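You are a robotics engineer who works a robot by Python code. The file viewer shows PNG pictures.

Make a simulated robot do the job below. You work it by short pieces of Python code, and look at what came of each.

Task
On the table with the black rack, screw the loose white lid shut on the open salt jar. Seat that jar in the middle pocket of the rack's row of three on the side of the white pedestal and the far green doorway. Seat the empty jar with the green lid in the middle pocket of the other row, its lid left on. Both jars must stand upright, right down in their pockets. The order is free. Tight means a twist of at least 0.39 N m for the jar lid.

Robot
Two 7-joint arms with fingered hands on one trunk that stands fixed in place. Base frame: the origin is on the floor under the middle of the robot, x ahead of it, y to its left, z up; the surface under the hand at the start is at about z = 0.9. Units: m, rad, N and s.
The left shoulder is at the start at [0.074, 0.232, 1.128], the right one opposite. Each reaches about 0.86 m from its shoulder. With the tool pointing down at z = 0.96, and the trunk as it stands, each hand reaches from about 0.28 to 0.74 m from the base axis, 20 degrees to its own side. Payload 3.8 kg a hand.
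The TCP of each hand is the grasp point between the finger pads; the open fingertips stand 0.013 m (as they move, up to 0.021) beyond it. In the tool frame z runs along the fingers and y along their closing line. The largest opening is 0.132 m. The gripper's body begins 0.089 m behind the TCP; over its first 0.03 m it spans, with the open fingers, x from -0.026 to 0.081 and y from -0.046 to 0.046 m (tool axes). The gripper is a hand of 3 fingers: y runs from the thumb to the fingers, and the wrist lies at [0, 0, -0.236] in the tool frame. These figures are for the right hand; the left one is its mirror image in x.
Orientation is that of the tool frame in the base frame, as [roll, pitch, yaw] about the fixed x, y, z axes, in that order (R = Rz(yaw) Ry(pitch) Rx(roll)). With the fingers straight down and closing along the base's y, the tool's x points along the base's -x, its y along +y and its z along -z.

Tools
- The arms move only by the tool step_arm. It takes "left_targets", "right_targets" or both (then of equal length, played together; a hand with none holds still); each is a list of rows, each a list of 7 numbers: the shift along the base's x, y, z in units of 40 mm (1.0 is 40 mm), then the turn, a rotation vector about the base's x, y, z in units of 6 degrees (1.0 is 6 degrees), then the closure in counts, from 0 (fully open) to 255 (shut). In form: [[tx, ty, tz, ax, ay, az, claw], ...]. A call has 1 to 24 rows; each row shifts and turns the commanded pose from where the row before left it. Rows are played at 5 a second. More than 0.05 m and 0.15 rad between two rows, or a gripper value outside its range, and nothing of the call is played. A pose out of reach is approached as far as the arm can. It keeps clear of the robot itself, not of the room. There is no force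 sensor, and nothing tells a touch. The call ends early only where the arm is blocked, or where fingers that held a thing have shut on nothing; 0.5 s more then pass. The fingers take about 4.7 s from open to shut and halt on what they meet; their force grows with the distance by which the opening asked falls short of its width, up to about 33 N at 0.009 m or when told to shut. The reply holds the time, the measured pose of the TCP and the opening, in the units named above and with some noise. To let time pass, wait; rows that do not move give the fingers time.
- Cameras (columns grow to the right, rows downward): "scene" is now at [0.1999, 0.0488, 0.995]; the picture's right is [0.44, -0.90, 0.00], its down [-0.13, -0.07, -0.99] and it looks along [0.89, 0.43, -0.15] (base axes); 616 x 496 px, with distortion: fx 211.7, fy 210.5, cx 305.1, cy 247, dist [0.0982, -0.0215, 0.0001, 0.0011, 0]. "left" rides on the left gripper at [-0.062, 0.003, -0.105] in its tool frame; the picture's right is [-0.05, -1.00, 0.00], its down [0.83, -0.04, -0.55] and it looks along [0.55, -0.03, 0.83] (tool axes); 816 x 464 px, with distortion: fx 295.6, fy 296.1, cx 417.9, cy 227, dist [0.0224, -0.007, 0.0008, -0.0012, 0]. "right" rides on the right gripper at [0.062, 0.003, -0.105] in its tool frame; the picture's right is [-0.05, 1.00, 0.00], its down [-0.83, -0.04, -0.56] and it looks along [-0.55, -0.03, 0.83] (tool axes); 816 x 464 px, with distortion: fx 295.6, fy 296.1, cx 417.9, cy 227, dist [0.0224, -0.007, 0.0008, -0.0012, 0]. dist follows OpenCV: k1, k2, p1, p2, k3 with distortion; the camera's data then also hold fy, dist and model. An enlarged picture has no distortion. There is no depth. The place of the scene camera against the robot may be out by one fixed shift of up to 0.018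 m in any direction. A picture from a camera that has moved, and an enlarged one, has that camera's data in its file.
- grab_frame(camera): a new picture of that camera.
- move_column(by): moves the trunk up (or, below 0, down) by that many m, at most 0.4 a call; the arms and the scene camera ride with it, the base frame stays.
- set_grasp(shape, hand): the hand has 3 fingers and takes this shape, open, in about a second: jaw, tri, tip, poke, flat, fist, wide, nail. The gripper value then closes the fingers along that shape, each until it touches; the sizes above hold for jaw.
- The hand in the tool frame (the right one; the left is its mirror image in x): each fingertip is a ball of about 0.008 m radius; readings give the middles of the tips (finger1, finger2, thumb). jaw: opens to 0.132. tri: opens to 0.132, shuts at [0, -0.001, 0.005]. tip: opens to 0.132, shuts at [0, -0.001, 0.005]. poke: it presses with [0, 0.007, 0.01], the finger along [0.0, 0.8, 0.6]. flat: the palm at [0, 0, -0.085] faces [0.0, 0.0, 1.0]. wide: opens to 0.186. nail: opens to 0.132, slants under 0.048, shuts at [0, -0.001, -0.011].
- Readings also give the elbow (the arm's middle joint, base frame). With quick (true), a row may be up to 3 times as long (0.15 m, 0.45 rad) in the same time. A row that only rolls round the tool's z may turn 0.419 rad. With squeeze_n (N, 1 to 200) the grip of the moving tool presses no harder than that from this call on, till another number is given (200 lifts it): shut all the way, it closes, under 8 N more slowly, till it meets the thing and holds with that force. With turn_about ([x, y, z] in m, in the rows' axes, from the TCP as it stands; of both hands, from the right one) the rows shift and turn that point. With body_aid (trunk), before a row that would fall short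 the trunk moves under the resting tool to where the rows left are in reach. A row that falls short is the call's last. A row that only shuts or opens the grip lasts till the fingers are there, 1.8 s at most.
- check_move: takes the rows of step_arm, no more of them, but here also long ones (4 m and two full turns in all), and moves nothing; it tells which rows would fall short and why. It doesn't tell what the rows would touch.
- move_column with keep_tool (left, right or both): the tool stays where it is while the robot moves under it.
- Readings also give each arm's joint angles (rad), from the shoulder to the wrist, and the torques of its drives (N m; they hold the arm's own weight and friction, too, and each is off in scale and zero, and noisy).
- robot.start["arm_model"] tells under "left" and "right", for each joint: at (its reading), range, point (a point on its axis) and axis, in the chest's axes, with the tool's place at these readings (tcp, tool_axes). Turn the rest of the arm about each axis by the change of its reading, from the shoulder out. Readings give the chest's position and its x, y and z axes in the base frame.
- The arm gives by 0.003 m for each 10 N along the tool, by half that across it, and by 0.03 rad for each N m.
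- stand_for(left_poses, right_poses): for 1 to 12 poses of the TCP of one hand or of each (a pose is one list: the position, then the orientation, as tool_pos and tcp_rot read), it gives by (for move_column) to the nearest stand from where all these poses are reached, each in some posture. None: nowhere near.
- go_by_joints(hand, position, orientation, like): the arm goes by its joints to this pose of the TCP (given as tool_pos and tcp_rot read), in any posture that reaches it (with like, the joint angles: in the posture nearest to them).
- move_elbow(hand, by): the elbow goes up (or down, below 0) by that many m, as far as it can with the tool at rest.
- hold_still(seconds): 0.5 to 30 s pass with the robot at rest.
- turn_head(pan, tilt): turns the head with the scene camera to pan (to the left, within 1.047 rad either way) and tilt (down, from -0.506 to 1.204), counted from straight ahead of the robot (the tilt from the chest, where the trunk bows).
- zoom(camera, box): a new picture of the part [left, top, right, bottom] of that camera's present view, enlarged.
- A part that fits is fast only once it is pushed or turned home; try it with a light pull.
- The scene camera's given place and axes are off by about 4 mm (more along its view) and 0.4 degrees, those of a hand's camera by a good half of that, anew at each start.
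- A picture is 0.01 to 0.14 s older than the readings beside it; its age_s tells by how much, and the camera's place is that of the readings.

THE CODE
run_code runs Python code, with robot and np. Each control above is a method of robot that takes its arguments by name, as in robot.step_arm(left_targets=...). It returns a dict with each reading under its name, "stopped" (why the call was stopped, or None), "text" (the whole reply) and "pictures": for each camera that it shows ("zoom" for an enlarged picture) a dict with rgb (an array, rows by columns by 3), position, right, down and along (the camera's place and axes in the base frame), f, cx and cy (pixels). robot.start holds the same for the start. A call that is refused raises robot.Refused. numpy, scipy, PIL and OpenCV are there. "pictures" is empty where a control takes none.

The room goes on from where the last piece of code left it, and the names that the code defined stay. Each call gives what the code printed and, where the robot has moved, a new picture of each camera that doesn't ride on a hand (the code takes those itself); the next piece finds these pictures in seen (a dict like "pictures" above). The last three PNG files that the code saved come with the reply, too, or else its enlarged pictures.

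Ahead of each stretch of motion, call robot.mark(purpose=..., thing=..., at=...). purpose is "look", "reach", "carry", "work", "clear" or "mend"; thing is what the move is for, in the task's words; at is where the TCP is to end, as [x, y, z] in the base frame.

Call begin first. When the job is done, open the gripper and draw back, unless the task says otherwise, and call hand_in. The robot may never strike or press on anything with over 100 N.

Request:
begin()

```text
The code runs in /workdir/runs/start0.
time: 0.0
left_tool_pos: [0.2348, 0.1932, 1.2244]
left_tcp_rot: [-3.139, -0.003, 3.141]
left_finger_gap: 0.1319
left_shape: jaw
left_fingertips: [[-0.0121, 0.0733, 0.0049], [0.0122, 0.0743, 0.0052], [-0.0004, -0.0751, 0.0036]]
left_joint angles: [2.637, 1.412, -1.019, 2.051, -0.515, 2.011, 0.014]
left_joint torques: [6.75, -2.98, 2.5, -5.14, 0.03, -0.02, -0.04]
left_elbow: [0.2241, 0.4521, 1.3126]
right_tool_pos: [0.3712, 0.0008, 1.2716]
right_tcp_rot: [3.14, -0.002, 3.142]
right_finger_gap: 0.1319
right_shape: jaw
right_fingertips: [[0.0114, 0.0737, 0.0051], [-0.0124, 0.0741, 0.0056], [0.0, -0.0749, 0.0044]]
right_joint angles: [2.735, 0.728, -1.281, 1.265, 2.306, -2.011, -0.211]
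right_joint torques: [11.94, 2.58, 4.87, -3.28, 0.11, 0.01, -0.12]
right_elbow: [0.2975, -0.2511, 1.3638]
trunk travel left (down, up): [-0.405, 0.077]
chest position: [0.0316, 0.0008, 1.1048]
chest axes: [[0.9193, 0.0, -0.3936], [0.0, 1.0, 0.0], [0.3936, 0.0, 0.9193]]
head pan, tilt: [0.452, 0.15]
at 0 s; pictures: scene
```

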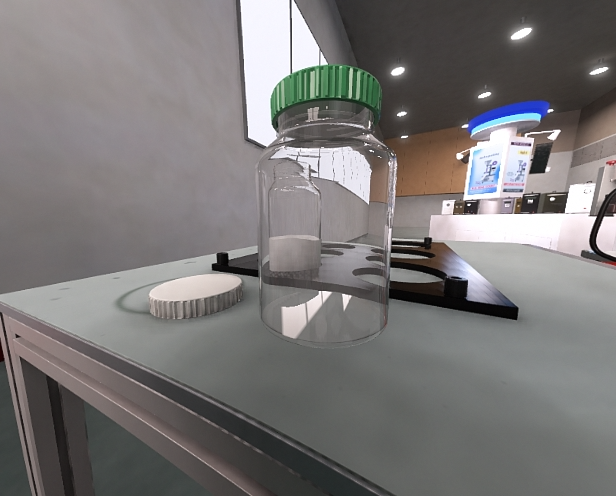

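```python
from PIL import Image
import json
print({k:(v if k not in('pictures',) else None) for k,v in robot.start.items() if k!='text'})
P={}
for c in ['scene','left','right']:
    r=robot.grab_frame(camera=c)
    p=r['pictures'][c]
    P[c]=p
    print(c,{k:v for k,v in p.items() if k!='rgb'})
    im=Image.fromarray(p['rgb']); im=im.resize((im.width*2,im.height*2),Image.LANCZOS); im.save(f'{c}0.png')
```

```text
{'stopped': None, 'time': 0.0, 'left_tool_pos': [0.2348, 0.1932, 1.2244], 'left_tcp_rot': [-3.139, -0.003, 3.141], 'left_finger_gap': 0.1319, 'left_shape': 'jaw', 'left_fingertips': [[-0.0121, 0.0733, 0.0049], [0.0122, 0.0743, 0.0052], [-0.0004, -0.0751, 0.0036]], 'left_joint angles': [2.637, 1.412, -1.019, 2.051, -0.515, 2.011, 0.014], 'left_joint torques': [6.75, -2.98, 2.5, -5.14, 0.03, -0.02, -0.04], 'left_elbow': [0.2241, 0.4521, 1.3126], 'right_tool_pos': [0.3712, 0.0008, 1.2716], 'right_tcp_rot': [3.14, -0.002, 3.142], 'right_finger_gap': 0.1319, 'right_shape': 'jaw', 'right_fingertips': [[0.0114, 0.0737, 0.0051], [-0.0124, 0.0741, 0.0056], [0.0, -0.0749, 0.0044]], 'right_joint angles': [2.735, 0.728, -1.281, 1.265, 2.306, -2.011, -0.211], 'right_joint torques': [11.94, 2.58, 4.87, -3.28, 0.11, 0.01, -0.12], 'right_elbow': [0.2975, -0.2511, 1.3638], 'trunk travel left (down, up)': [-0.405, 0.077], 'chest position': [0.0316, 0.0008, 1.1048], 'chest axes': [[0.9193, 0.0, -0.3936], [0.0, 1.0, 0.0], [0.3936, 0.0, 0.9193]], 'head pan, tilt': [0.452, 0.15], 'pictures': None, 'arm_model': {'left': {'at': [2.63719, 1.41127, -1.0184, 2.05163, -0.51452, 2.00992, 0.01414], 'range': [[-1.15192, 2.96706], [-0.40143, 2.56563], [-2.56563, 2.56563], [0.03491, 2.51327], [-2.86234, 2.86234], [-2.00713, 2.00713], [-3.00197, 3.00197]], 'point': [[0.02, 0.1739, 0.0], [0.0299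, 0.2316, 0.0365], [0.0506, 0.3033, 0.098], [0.0963, 0.4519, 0.2643], [0.0836, 0.3766, 0.3284], [0.0473, 0.1936, 0.4068], [0.0689, 0.1935, 0.3562]], 'axis': [[0.0, -0.9553, -0.2955], [-0.8755, -0.1428, 0.4617], [-0.2144, -0.7415, -0.6358], [0.9725, -0.2224, -0.0685], [0.1795, 0.9042, -0.3876], [0.9195, -0.0141, 0.3927], [-0.3927, 0.002, 0.9196]], 'slides': [False, False, False, False, False, False, False], 'tcp': [0.1401, 0.1932, 0.1895], 'tool_axes': [[-0.9196, 0.0, -0.3927], [0.0008, 1.0, -0.0018], [0.3927, -0.002, -0.9196]]}, 'right': {'at': [2.73441, 0.72693, -1.2809, 1.26519, 2.30488, -2.0101, -0.21136], 'range': [[-1.15192, 2.96706], [-0.40143, 2.56563], [-2.56563, 2.56563], [0.03491, 2.51327], [-2.86234, 2.86234], [-2.00713, 2.00713], [-3.00197, 3.00197]], 'point': [[0.02, -0.1739, 0.0], [0.0281, -0.2314, 0.0374], [0.0629, -0.2457, 0.1264], [0.1412, -0.2504, 0.3401], [0.153, -0.1791, 0.4088], [0.1546, -0.0001, 0.5031], [0.1762, 0.0, 0.4525]], 'axis': [[0.0, -0.9553, 0.2955], [0.9183, -0.117, -0.3783], [0.3604, -0.1486, 0.9209], [-0.9268, -0.1686, 0.3355], [0.0079, 0.8846, 0.4664], [0.8996, -0.2099, 0.3829], [0.3918, 0.0009, -0.9201]], 'slides': [False, False, False, False, False, False, False], 'tcp': [0.2472, 0.0002, 0.2857], 'tool_axes': [[-0.9201, 0.0002, -0.3918], [-0.0002, 1.0, 0.0009], [0.3918, 0.0009, -0.9201]]}}}
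scene {'position': array([0.1999, 0.0488, 0.995 ]), 'right': array([ 0.4367, -0.8996,  0.    ]), 'down': array([-0.1344, -0.0652, -0.9888]), 'along': array([ 0.8895,  0.4318, -0.1494]), 'f': 211.7, 'cx': 305.1, 'cy': 247.0, 'fy': 210.5, 'dist': array([ 0.0982, -0.0215,  0.0001,  0.0011,  0.    ]), 'model': 'radial', 'age_s': 0.025}
left {'position': array([0.2982, 0.1975, 1.3309]), 'right': array([ 0.0521, -0.9986,  0.0028]), 'down': array([-0.8304, -0.0417,  0.5555]), 'along': array([-0.5547, -0.0314, -0.8315]), 'f': 295.6, 'cx': 417.9, 'cy': 227.0, 'fy': 296.1, 'dist': array([ 0.0224, -0.007 ,  0.0008, -0.0012,  0.    ]), 'model': 'radial', 'age_s': 0.022}
right {'position': array([0.3102, 0.0026, 1.376 ]), 'right': array([0.0521, 0.9986, 0.0014]), 'down': array([ 0.8323, -0.0441,  0.5526]), 'along': array([ 0.5519, -0.0276, -0.8335]), 'f': 295.6, 'cx': 417.9, 'cy': 227.0, 'fy': 296.1, 'dist': array([ 0.0224, -0.007 ,  0.0008, -0.0012,  0.    ]), 'model': 'radial', 'age_s': 0.018}
at 0 s; pictures: scene0.png, left0.png, right0.png
```

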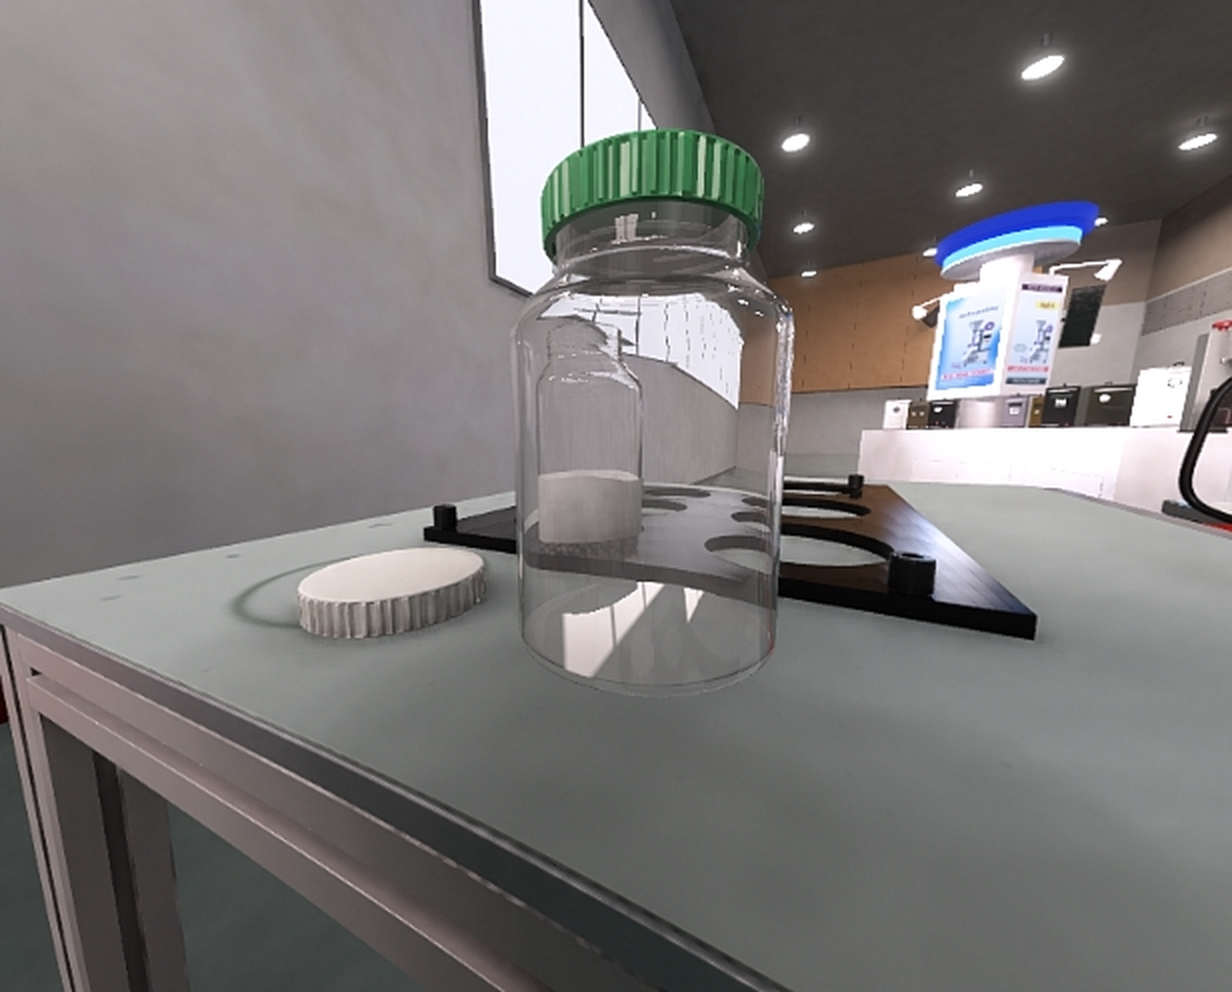

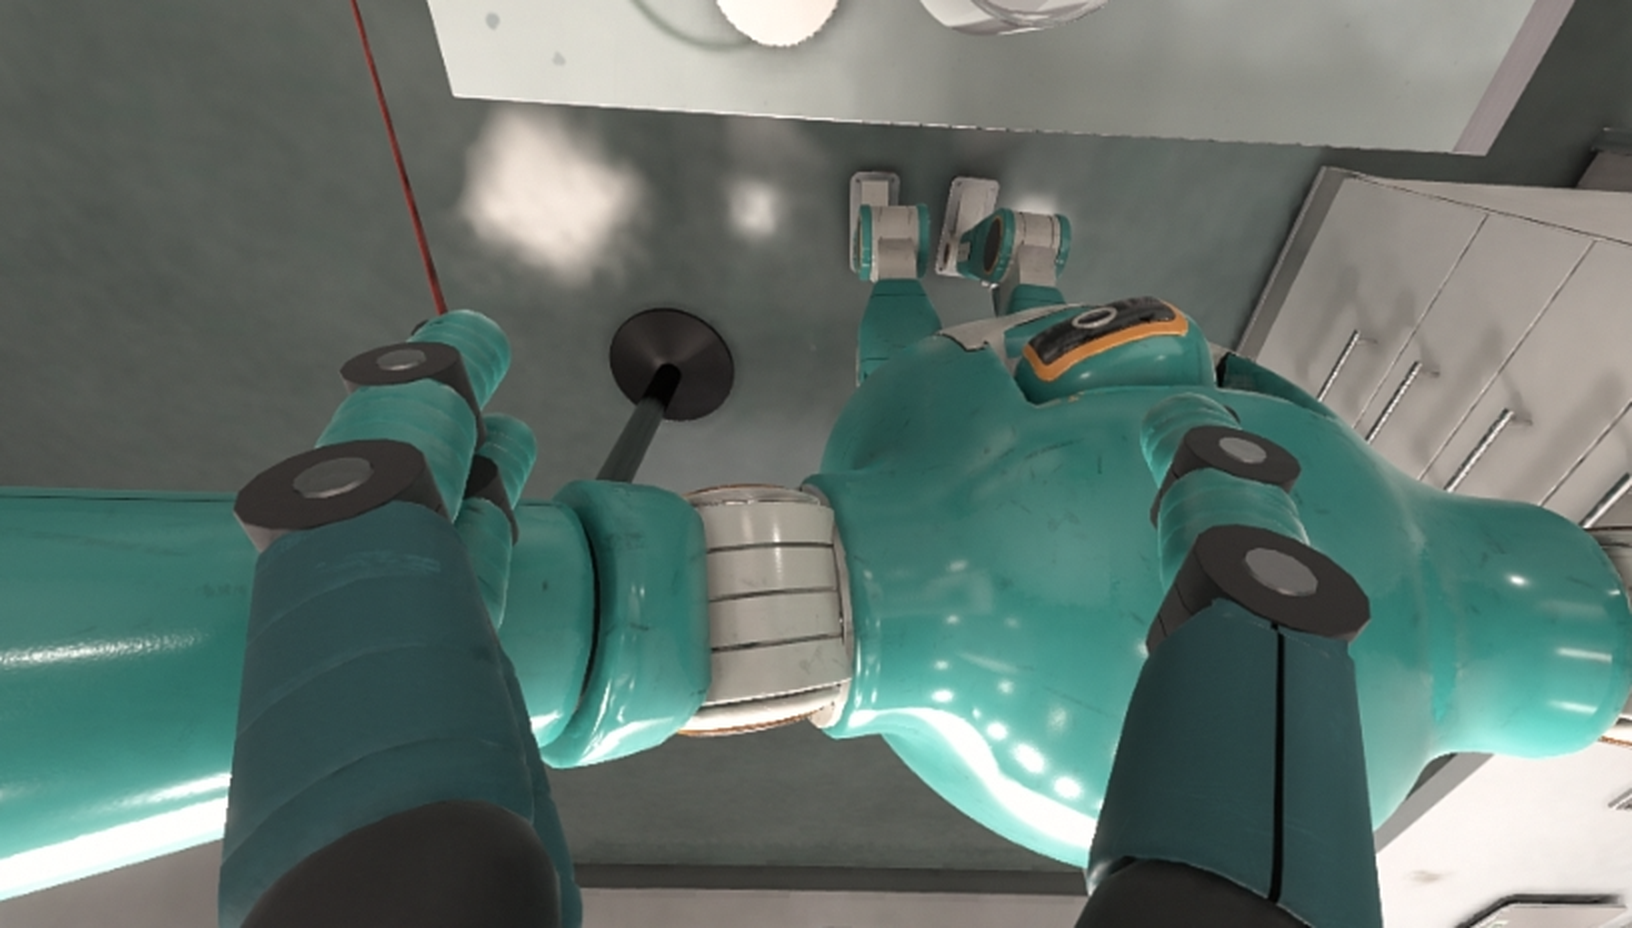

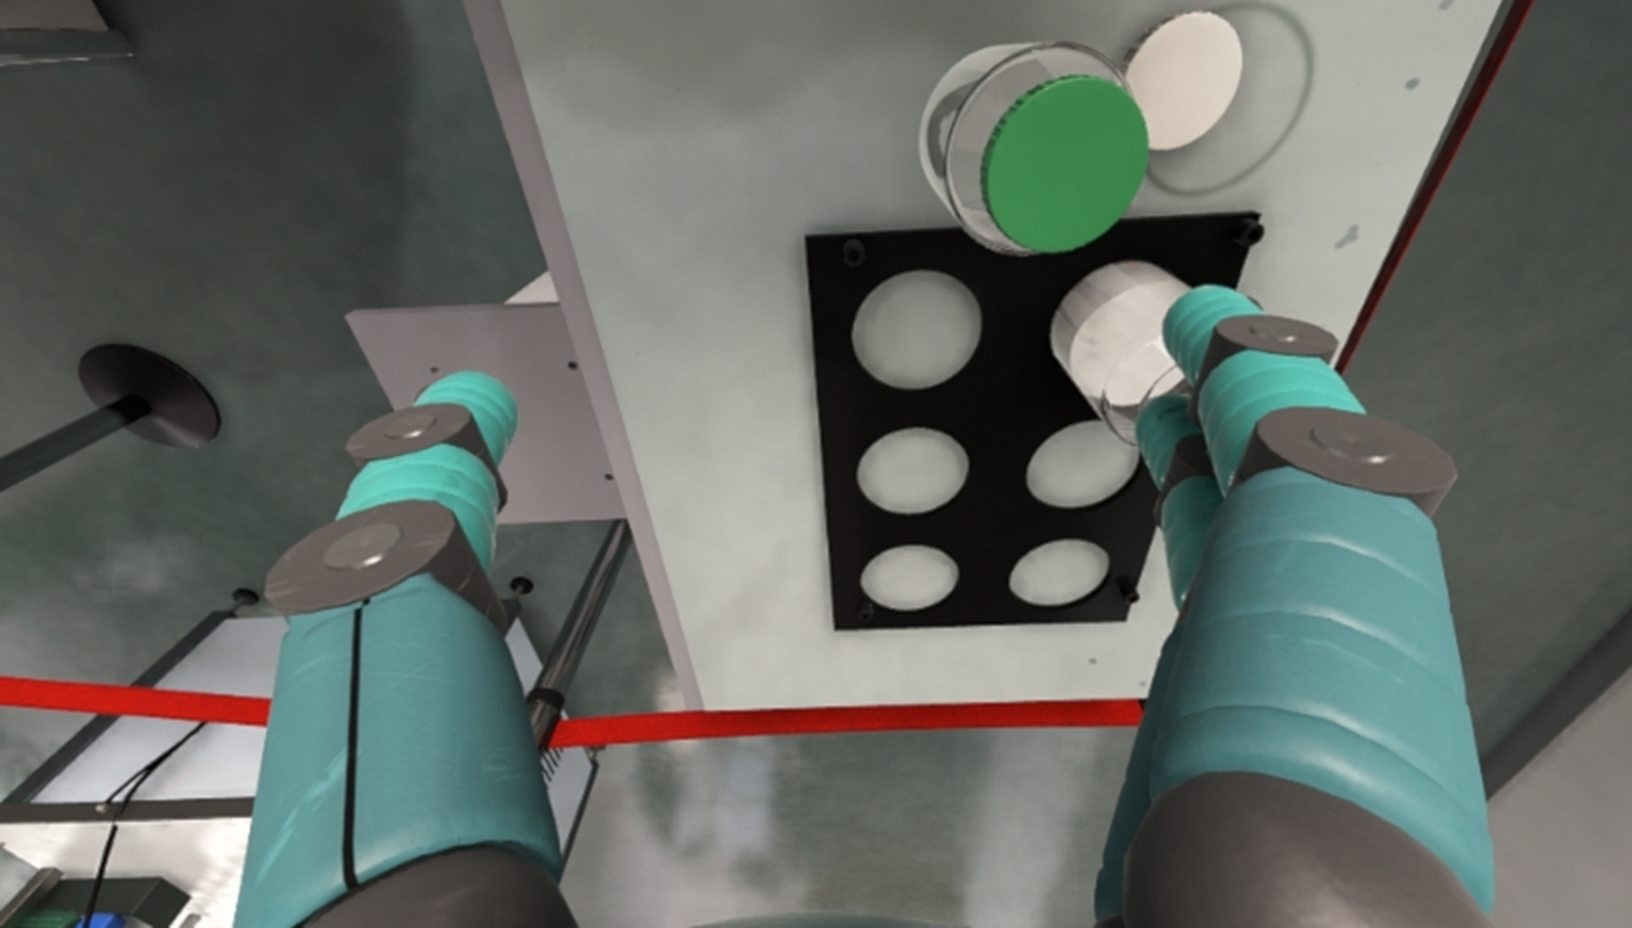

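```python
def sv(p,name,s=1):
    im=Image.fromarray(p['rgb'])
    if s!=1: im=im.resize((int(im.width*s),int(im.height*s)),Image.LANCZOS)
    im.save(name)
def zoom(c,box,name=None,s=1):
    r=robot.zoom(camera=c,box=list(box)); p=r['pictures']['zoom']
    if name: sv(p,name,s)
    return p
z1=zoom('scene',[370,80,616,290],'z1.png',1.5)
print({k:v for k,v in z1.items() if k!='rgb'}, z1['rgb'].shape)
z2=zoom('right',[380,0,700,200],'z2.png',1.5)
print({k:v for k,v in z2.items() if k!='rgb'}, z2['rgb'].shape)
z3=zoom('right',[380,140,700,340],'z3.png',1.5)
```

```text
{'position': array([0.1999, 0.0488, 0.995 ]), 'right': array([ 0.4367, -0.8996,  0.    ]), 'down': array([-0.1344, -0.0652, -0.9888]), 'along': array([ 0.8895,  0.4318, -0.1494]), 'f': 525.0, 'cx': -90.4, 'cy': 394.6, 'age_s': 0.025} (500, 616, 3)
{'position': array([0.3102, 0.0026, 1.376 ]), 'right': array([0.0521, 0.9986, 0.0014]), 'down': array([ 0.8323, -0.0441,  0.5526]), 'along': array([ 0.5519, -0.0276, -0.8335]), 'f': 686.5, 'cx': 127.8, 'cy': 521.3, 'age_s': 0.018} (459, 816, 3)
at 0 s; pictures: z1.png, z2.png, z3.png
```

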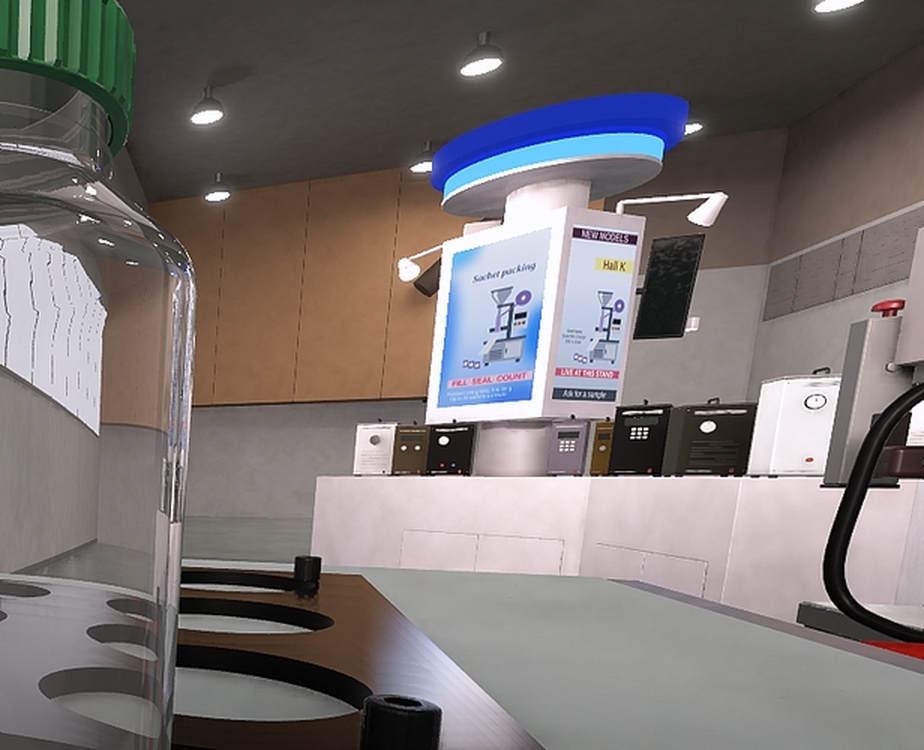

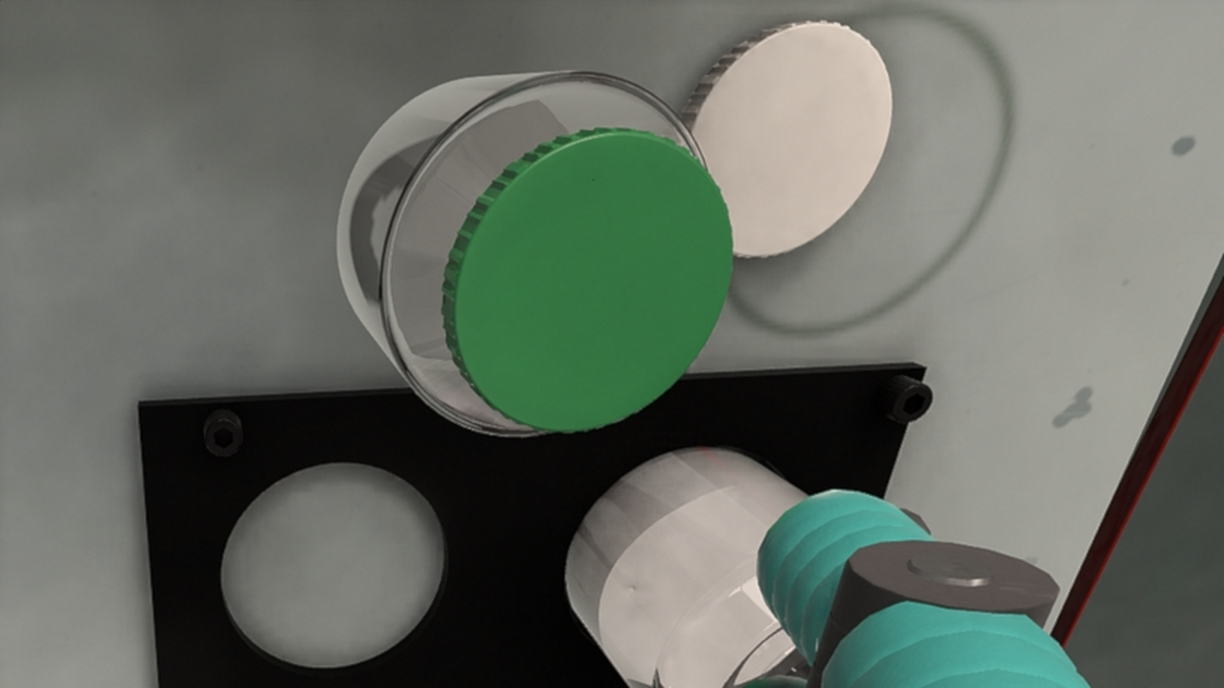

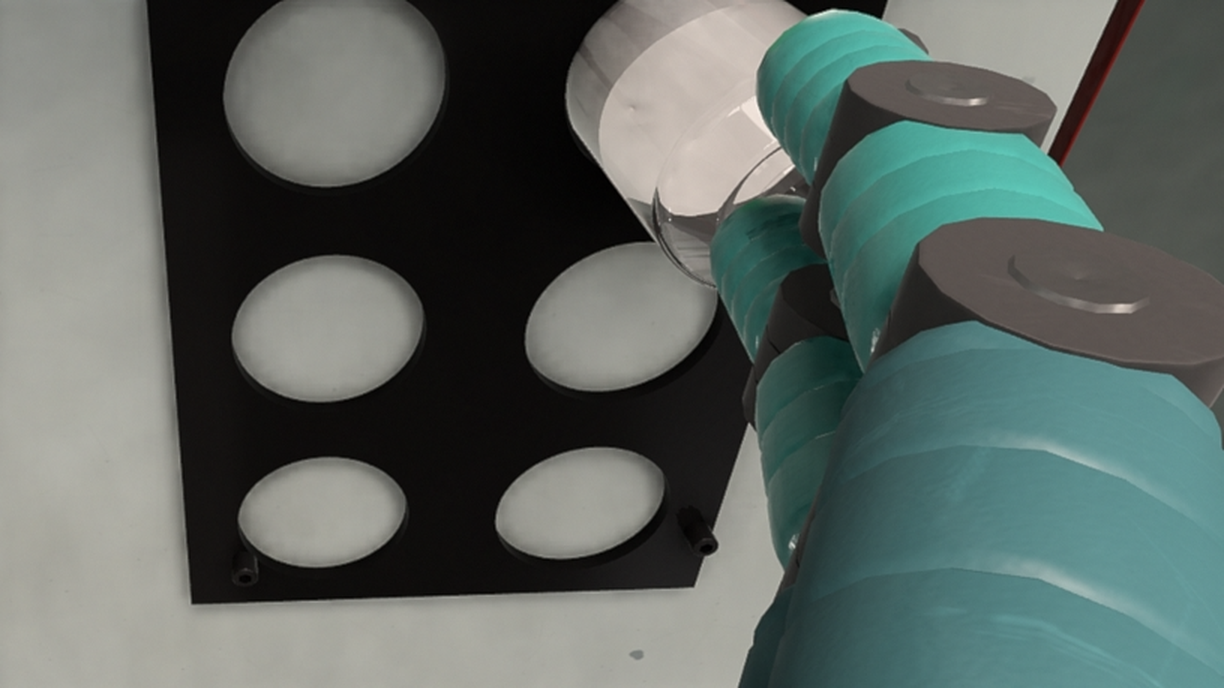

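```python
robot.mark(purpose="look",thing="white pedestal and far green doorway",at=robot.start['right_tool_pos'])
r=robot.turn_head(pan=-0.6,tilt=0.15)
print(r['text'])
p=r['pictures'].get('scene') or robot.grab_frame(camera='scene')['pictures']['scene']
P['scene1']=p
print({k:v for k,v in p.items() if k!='rgb'})
sv(p,'s1.png',2)
```

```text
time: 1.7
left_tool_pos: [0.2348, 0.1932, 1.2244]
left_tcp_rot: [-3.139, -0.003, 3.141]
left_finger_gap: 0.1319
left_shape: jaw
left_fingertips: [[-0.0121, 0.0733, 0.0049], [0.0122, 0.0743, 0.0052], [-0.0004, -0.0751, 0.0036]]
left_joint angles: [2.637, 1.412, -1.019, 2.051, -0.515, 2.011, 0.014]
left_joint torques: [6.82, -3.09, 2.38, -5.01, 0.01, -0.02, -0.04]
left_elbow: [0.2241, 0.4521, 1.3126]
right_tool_pos: [0.3712, 0.0008, 1.2716]
right_tcp_rot: [3.14, -0.002, 3.142]
right_finger_gap: 0.1319
right_shape: jaw
right_fingertips: [[0.0114, 0.0737, 0.0051], [-0.0124, 0.0741, 0.0056], [0.0, -0.0749, 0.0044]]
right_joint angles: [2.735, 0.728, -1.281, 1.265, 2.306, -2.011, -0.211]
right_joint torques: [12.09, 2.95, 5.09, -3.35, 0.08, -0.05, -0.11]
right_elbow: [0.2975, -0.2511, 1.3638]
trunk travel left (down, up): [-0.405, 0.077]
chest position: [0.0316, 0.0008, 1.1048]
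chest axes: [[0.9193, 0.0, -0.3936], [0.0, 1.0, 0.0], [0.3936, 0.0, 0.9193]]
head pan, tilt: [-0.599, 0.15]
{'position': array([ 0.1917, -0.0631,  0.995 ]), 'right': array([-0.5642, -0.8257,  0.    ]), 'down': array([-0.1234,  0.0843, -0.9888]), 'along': array([ 0.8164, -0.5578, -0.1494]), 'f': 211.7, 'cx': 305.1, 'cy': 247.0, 'fy': 210.5, 'dist': array([ 0.0982, -0.0215,  0.0001,  0.0011,  0.    ]), 'model': 'radial', 'age_s': 0.022}
at 2 s; pictures: scene, s1.png
```

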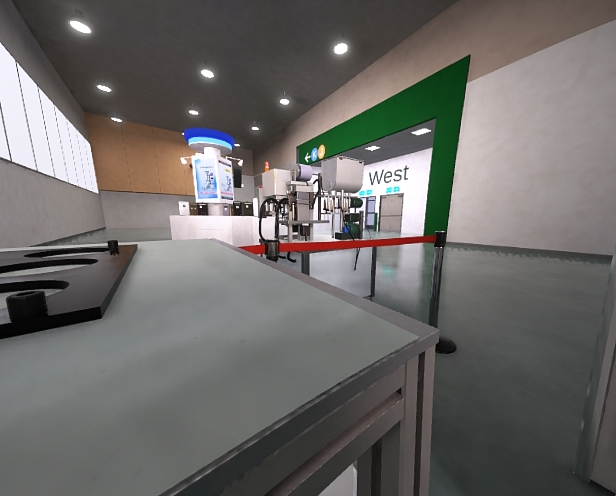

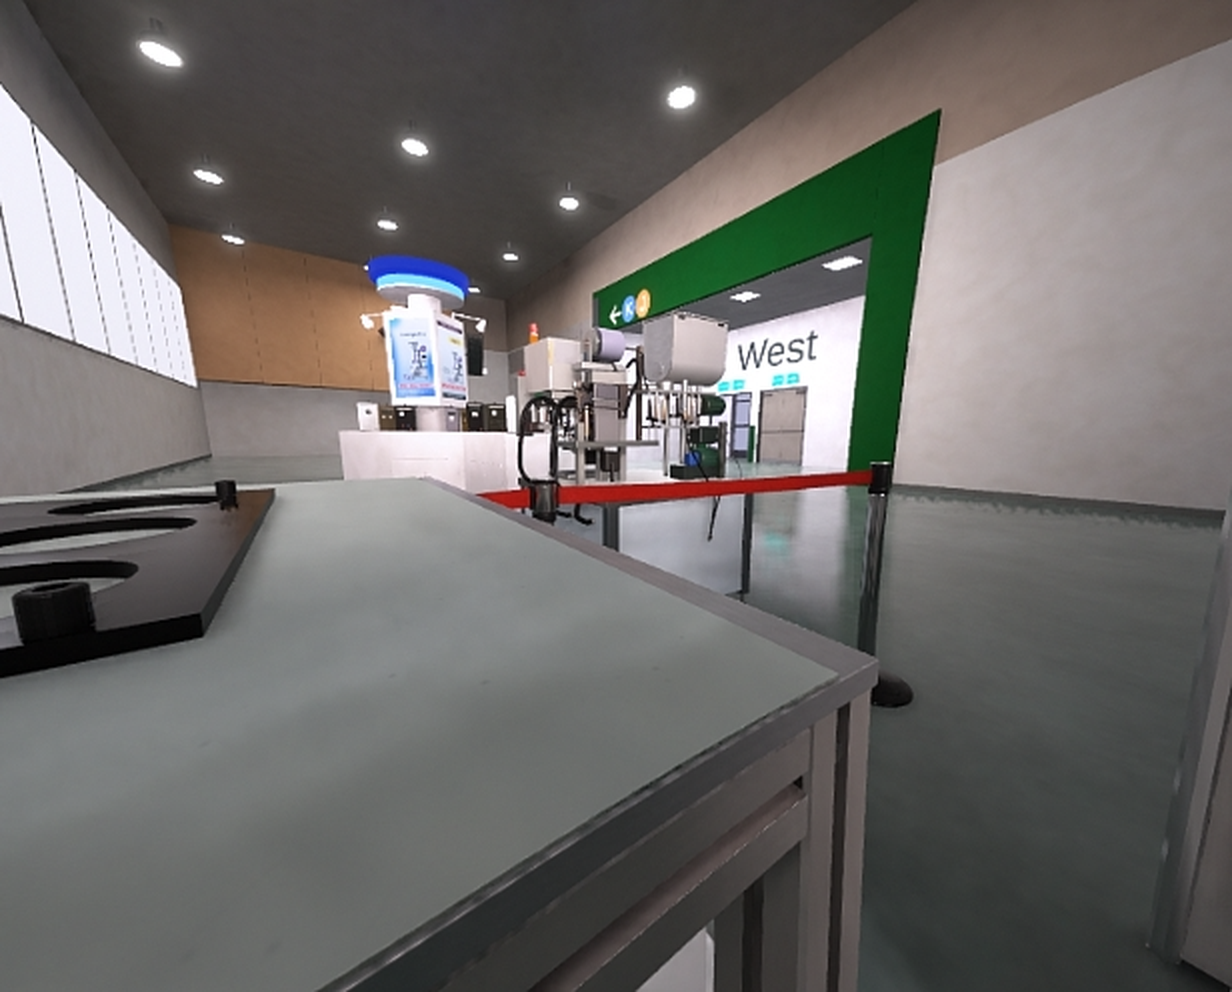

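```python
import cv2
from scipy.spatial.transform import Rotation as Rot
from scipy.optimize import least_squares
def K(p): return np.array([[p['f'],0,p['cx']],[0,p.get('fy',p['f']),p['cy']],[0,0,1.]])
def D(p): return np.array(p['dist'],float) if 'dist' in p and p['dist'] is not None else np.zeros(5)
def Rc(p): return np.array([p['right'],p['down'],p['along']],float)
def ray(p,u,v):
    x=cv2.undistortPointsIter(np.array([[[u,v]]],float),K(p),D(p),None,None,(3,100,1e-9))[0,0]
    d=Rc(p).T@np.array([x[0],x[1],1]); return np.array(p['position'],float),d/np.linalg.norm(d)
def onz(p,u,v,z):
    o,d=ray(p,u,v); return o+d*(z-o[2])/d[2]
def proj(p,X):
    X=np.atleast_2d(np.array(X,float)); c=(X-p['position'])@Rc(p).T
    uv,_=cv2.projectPoints(c.reshape(-1,1,3),np.zeros(3),np.zeros(3),K(p),D(p)); return uv.reshape(-1,2)
def tri(obs):
    A=np.zeros((3,3));b=np.zeros(3);rs=[]
    for p,u,v in obs:
        o,d=ray(p,u,v);M=np.eye(3)-np.outer(d,d);A+=M;b+=M@o;rs.append((o,M))
    X=np.linalg.solve(A,b); return X,[float(np.linalg.norm(M@(X-o))) for o,M in rs]
np.set_printoptions(precision=4,suppress=True)
h=lambda u,v:((u+.5)/2-.5,(v+.5)/2-.5)
print('rack near right top',tri([(P['right'],*h(806,238)),(P['scene'],*h(1036,615)),(P['scene1'],*h(203,612))]))
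print('rack near left top',tri([(P['right'],*h(1260,213)),(P['scene'],*h(423,528))]))
print('rack far right top',tri([(P['right'],*h(834,630)),(P['scene'],*h(890,486)),(P['scene1'],*h(274,489))]))
print('table near right',tri([(P['left'],*h(1485,154)),(P['scene1'],*h(878,659))]))
print('table far right',tri([(P['right'],*h(686,711)),(P['scene1'],*h(430,477))]))
for n,uv in dict(r1=(916,329),r2=(913,470),r3=(909,577),l2=(1085,463),l3=(1059,571)).items(): print(n,onz(P['right'],*h(*uv),0.905))
print('lid',onz(P['right'],*h(1183,81),0.918))
print('table near left',onz(P['left'],*h(453,96),0.9))
Z={}
Z['s1a']=zoom('scene',[0,220,150,340],'z1.png',2)
Z['ra']=zoom('right',[390,105,530,205],'z2.png',1.5)
Z['rb']=zoom('right',[410,195,590,325],'z3.png',1.5)
```

```text
rack near right top (array([ 0.418 , -0.0253,  0.9235]), [0.0007374813898768381, 0.0005805752798516199, 0.001157976703148764])
rack near left top (array([0.4171, 0.3042, 0.9234]), [0.0019187509750490696, 0.001918750975049095])
rack far right top (array([ 0.8494, -0.0275,  0.9228]), [0.0001926030182156899, 0.0005767854630406907, 0.0004713415235209774])
table near right (array([ 0.2637, -0.2248,  0.9088]), [0.005052407909316955, 0.005052407909317097])
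table far right (array([ 1.0096, -0.2294,  0.911 ]), [0.0007990300193224257, 0.0007990300193222392])
r1 [0.4998 0.0603 0.905 ]
r2 [0.6441 0.0606 0.905 ]
r3 [0.7884 0.0589 0.905 ]
l2 [0.6445 0.2258 0.905 ]
l3 [0.7876 0.2229 0.905 ]
lid [0.3343 0.2283 0.918 ]
table near left [0.2644 0.4309 0.9   ]
at 2 s; pictures: z1.png, z2.png, z3.png
```

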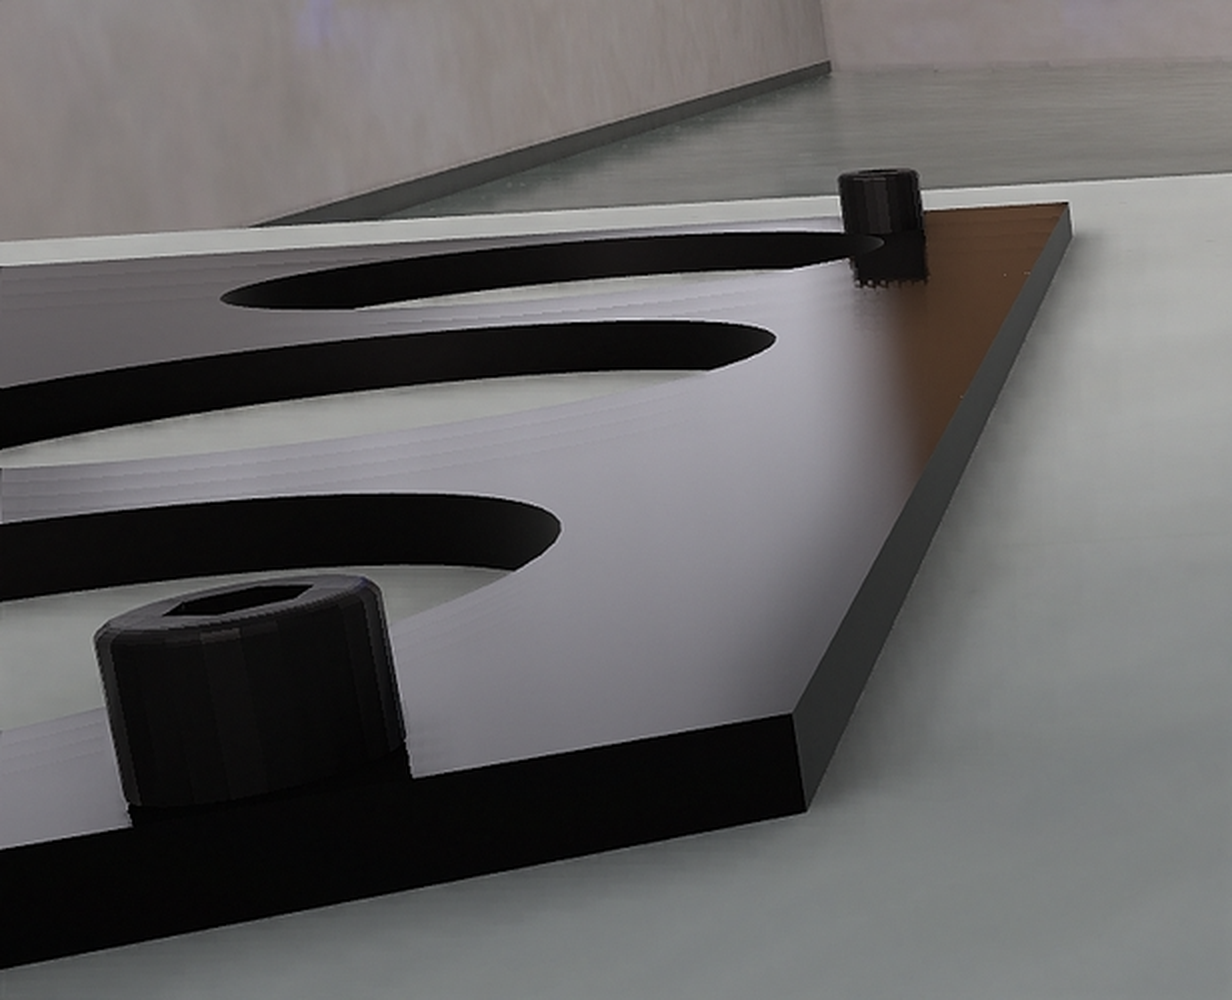

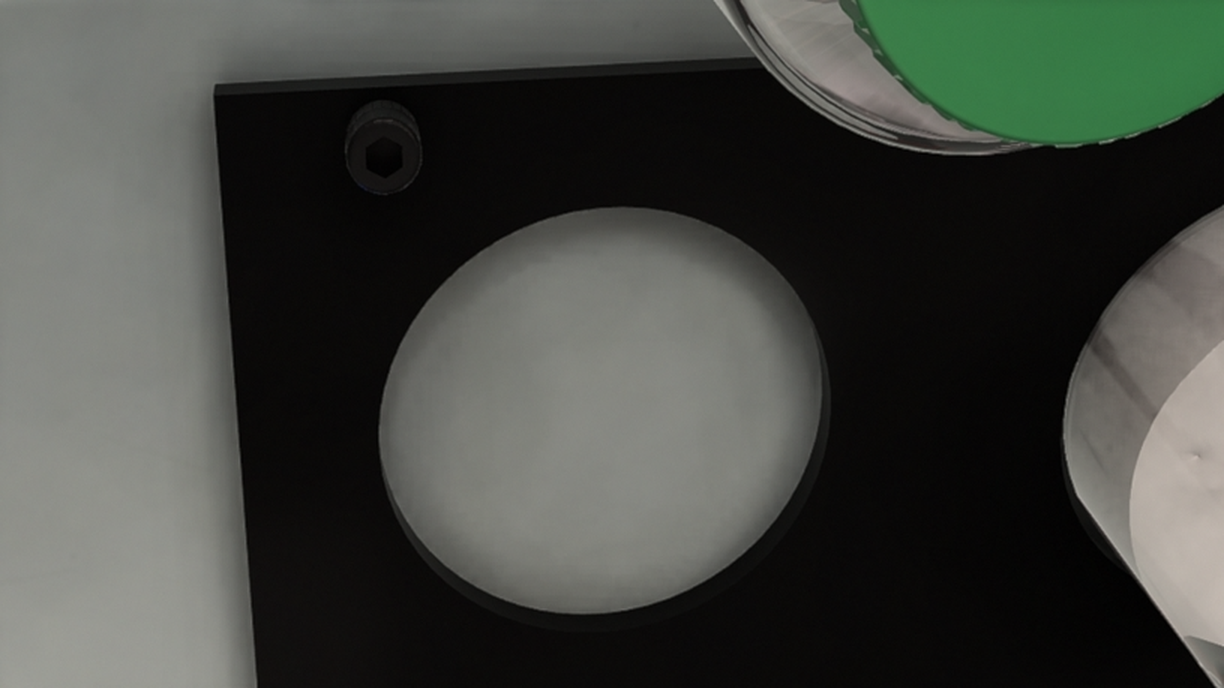

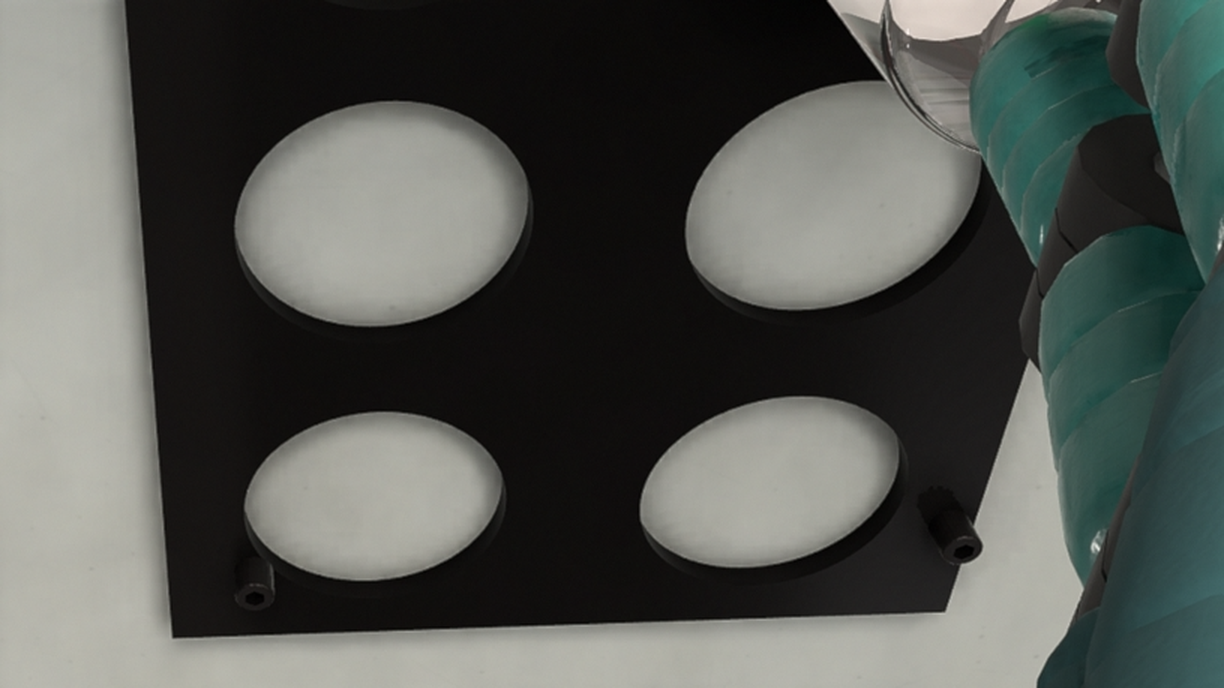

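```python
Z['la']=zoom('left',[200,0,440,130],'z1.png',1.5)
Z['rc']=zoom('right',[550,0,770,130],'z2.png',1.5)
Z['rd']=zoom('right',[440,10,640,135],'z3.png',1.5)
print(tri([(P['left'],*h(491,20)),(P['right'],*h(1412,83))]))
print(tri([(P['left'],*h(559,58)),(P['right'],*h(1445,3))]))
print(tri([(P['left'],*h(491,20)),(P['scene'],*h(128,577))]))
print(tri([(P['right'],*h(1412,83)),(P['scene'],*h(128,577))]))
```

```text
(array([0.3242, 0.3893, 0.9086]), [0.020713344701533232, 0.020713344701533385])
(array([0.2963, 0.3352, 0.9698]), [0.006788589639546281, 0.006788589639546272])
(array([0.3026, 0.392 , 0.9124]), [0.0012680378779086096, 0.0012680378779086217])
(array([0.325 , 0.3976, 0.9055]), [0.021593490603241318, 0.021593490603241453])
at 2 s; pictures: z1.png, z2.png, z3.png
```

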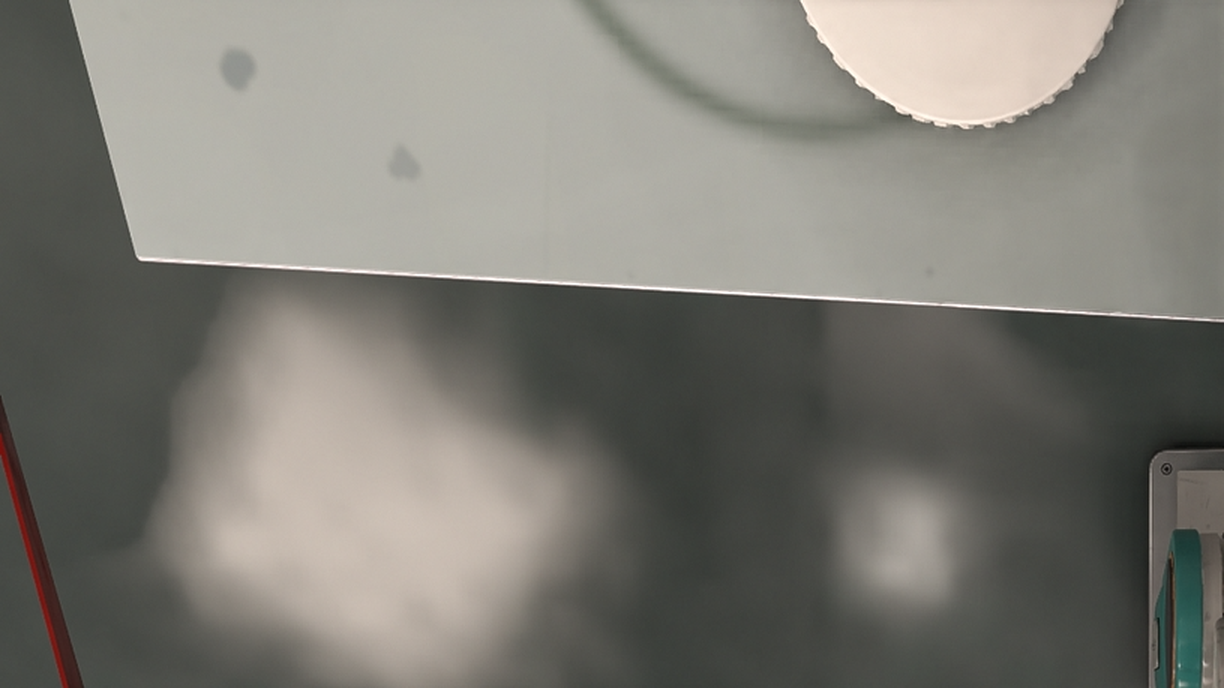

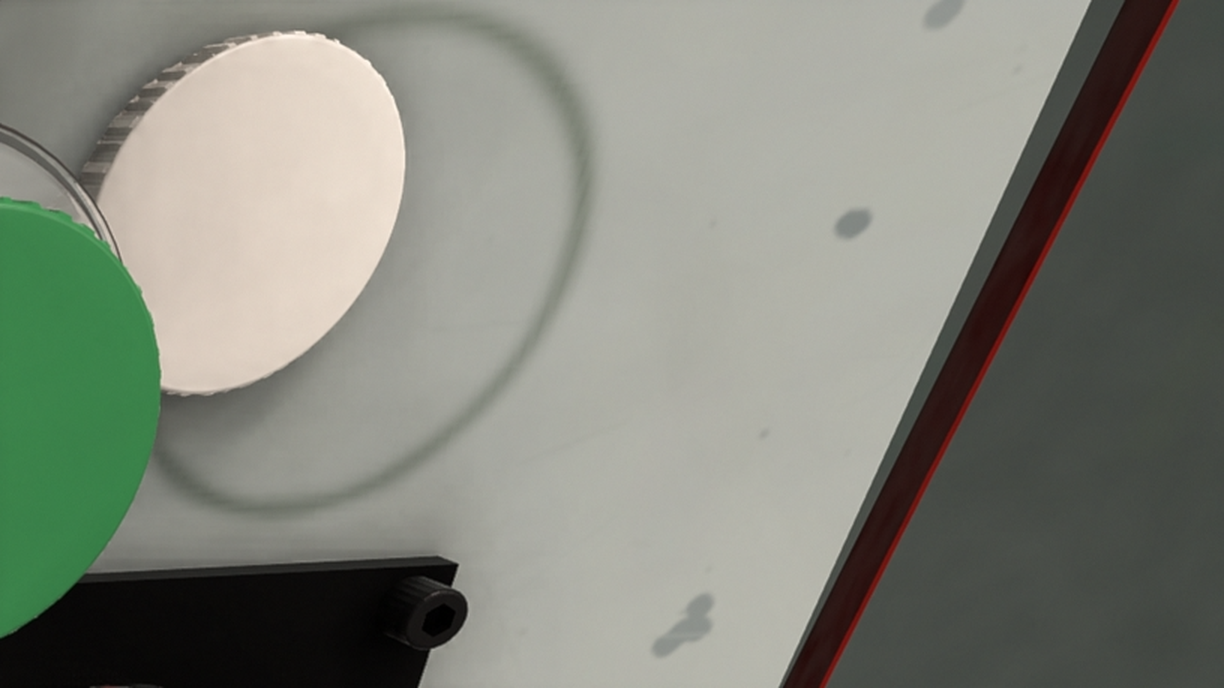

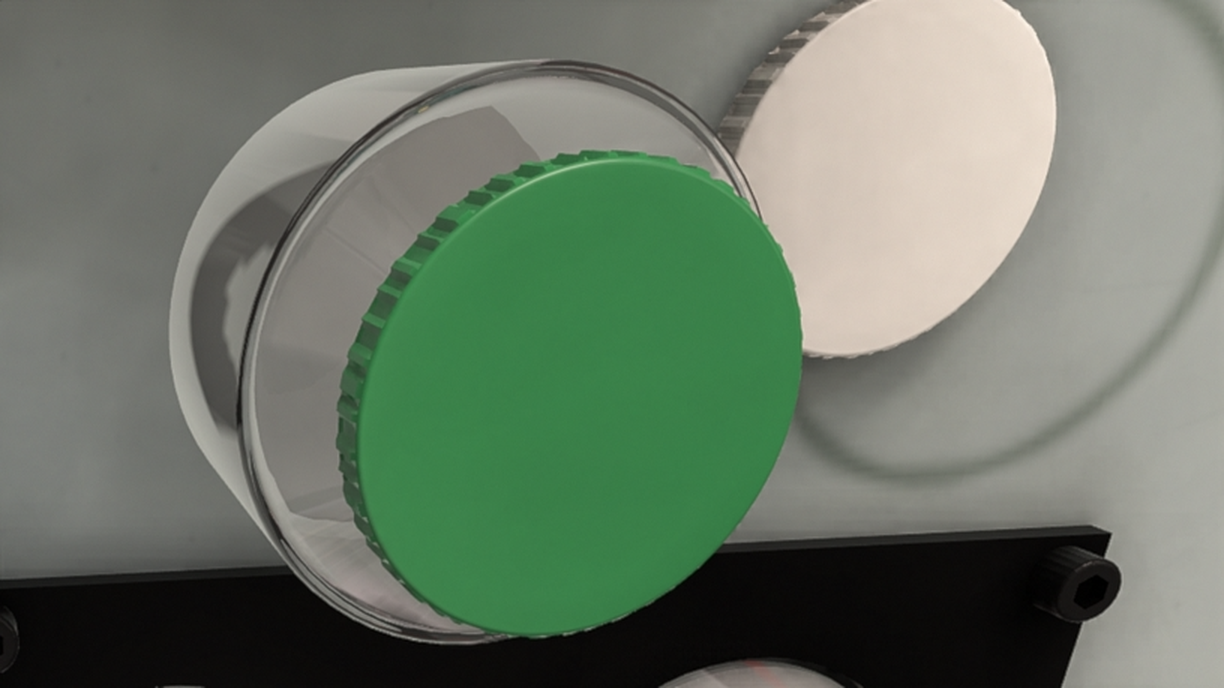

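```python
q=lambda u,v,s=1.5:((u+.5)/s-.5,(v+.5)/s-.5)
print('stain',tri([(Z['la'],*q(237,68)),(Z['rc'],*q(943,12))]))
def fitc(xy):
    xy=np.asarray(xy);A=np.c_[2*xy,np.ones(len(xy))];s=np.linalg.lstsq(A,(xy**2).sum(1),rcond=None)[0]
    c=s[:2];r=np.sqrt(s[2]+c@c)
    o=least_squares(lambda v:np.linalg.norm(xy-v[:2],axis=1)-v[2],[*c,r],loss='cauchy',f_scale=3e-4)
    return o.x,np.median(np.abs(o.fun))
def onzs(p,uv,z):
    x=cv2.undistortPoints(np.array(uv,float).reshape(-1,1,2),K(p),D(p)).reshape(-1,2)
    d=np.c_[x,np.ones(len(x))]@Rc(p);o=np.array(p['position']);return o+d*((z-o[2])/d[:,2])[:,None]
def blob(mask,seed):
    n,l=cv2.connectedComponents(mask.astype(np.uint8));m=(l==l[int(seed[1]),int(seed[0])]).astype(np.uint8)
    c=max(cv2.findContours(m,cv2.RETR_EXTERNAL,cv2.CHAIN_APPROX_NONE)[0],key=len)[:,0].astype(float)
    H,W=mask.shape;return c[(c[:,0]>1)&(c[:,1]>1)&(c[:,0]<W-2)&(c[:,1]<H-2)]
im=Z['la']['rgb'].astype(int);cl=blob(im[...,0]>205,q(960,50))
im=Z['rc']['rgb'].astype(int);cr=blob(im[...,0]>190,q(250,200))
for z in [0.915,0.92,0.925,0.93,0.935]:
    print(z,fitc(onzs(Z['la'],cl,z)[:,:2]),fitc(onzs(Z['rc'],cr,z)[:,:2]))
# pockets: near arc (top edge) and far arc (bottom edge)
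for nm,p,seed in [('r1',Z['ra'],q(600,400)),('r2',Z['rb'],q(380,210)),('r3',Z['rb'],q(375,495)),('l2',Z['rb'],q(800,210)),('l3',Z['rb'],q(770,480))]:
    g=p['rgb'].astype(int).mean(2);m=g>55
    if nm=='l2': m[:,585:]&=(np.arange(m.shape[0])[:,None]>110)
    c=blob(m,seed)
    for zt,zb in [(0.912,0.9),(0.923,0.911)]:
        A=onzs(p,c,zt)[:,:2];B=onzs(p,c,zb)[:,:2]
        o=least_squares(lambda v:np.maximum(np.linalg.norm(A-v[:2],axis=1),np.linalg.norm(B-v[:2],axis=1))-v[2],[*A.mean(0),.05],loss='cauchy',f_scale=5e-4)
        print(nm,zt,o.x,np.median(abs(o.fun)))
im=Z['rd']['rgb'].astype(int);cg=blob((im[...,1]>118)&(im[...,1]-im[...,0]>30),q(580,400))
for z in [1.07,1.08,1.09,1.1]: print(z,fitc(onzs(Z['rd'],cg,z)[:,:2]))
```

```text
stain (array([0.303 , 0.4002, 0.8917]), [0.0007803945323191, 0.0007803945323192322])
0.915 (array([0.3384, 0.2315, 0.0369]), np.float64(0.00019702335750010694)) (array([0.3364, 0.2289, 0.0374]), np.float64(0.00015532450328561292))
0.92 (array([0.3379, 0.2311, 0.0365]), np.float64(0.00019556896990635675)) (array([0.3361, 0.2265, 0.037 ]), np.float64(0.00015427388717240836))
0.925 (array([0.3374, 0.2307, 0.036 ]), np.float64(0.00019409166536422245)) (array([0.3358, 0.224 , 0.0366]), np.float64(0.000153312966514281))
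0.93 (array([0.3369, 0.2303, 0.0356]), np.float64(0.00019163843771454608)) (array([0.3355, 0.2215, 0.0362]), np.float64(0.00015235217894655345))
0.935 (array([0.3364, 0.2299, 0.0351]), np.float64(0.0001885930037843278)) (array([0.3352, 0.2191, 0.0358]), np.float64(0.00015139198044494817))
r1 0.912 [0.504  0.0612 0.0541] 0.00011762206438894335
r1 0.923 [0.4995 0.0598 0.0529] 0.00012347572309590743
r2 0.912 [0.6475 0.0604 0.0544] 0.00015257440993522026
r2 0.923 [0.6397 0.0591 0.0532] 0.00015941914352587266
r3 0.912 [0.791  0.0597 0.0546] 0.00021048732719219226
r3 0.923 [0.7797 0.0584 0.0534] 0.0002155757583960638
l2 0.912 [0.648  0.2242 0.0545] 0.0002330925360600547
l2 0.923 [0.6401 0.2191 0.0533] 0.0002454011046647969
l3 0.912 [0.7915 0.2233 0.0547] 0.00025524500437046
l3 0.923 [0.7802 0.2181 0.0535] 0.00027266591589979183
1.07 (array([0.3589, 0.1089, 0.0366]), np.float64(0.00015971401190227955))
1.08 (array([0.3573, 0.1054, 0.0354]), np.float64(0.00015501263031045265))
1.09 (array([0.3557, 0.102 , 0.0342]), np.float64(0.00015147820667402168))
1.1 (array([0.3541, 0.0985, 0.033 ]), np.float64(0.0001477852900867438))
at 2 s; pictures: none, as the robot has not moved
```

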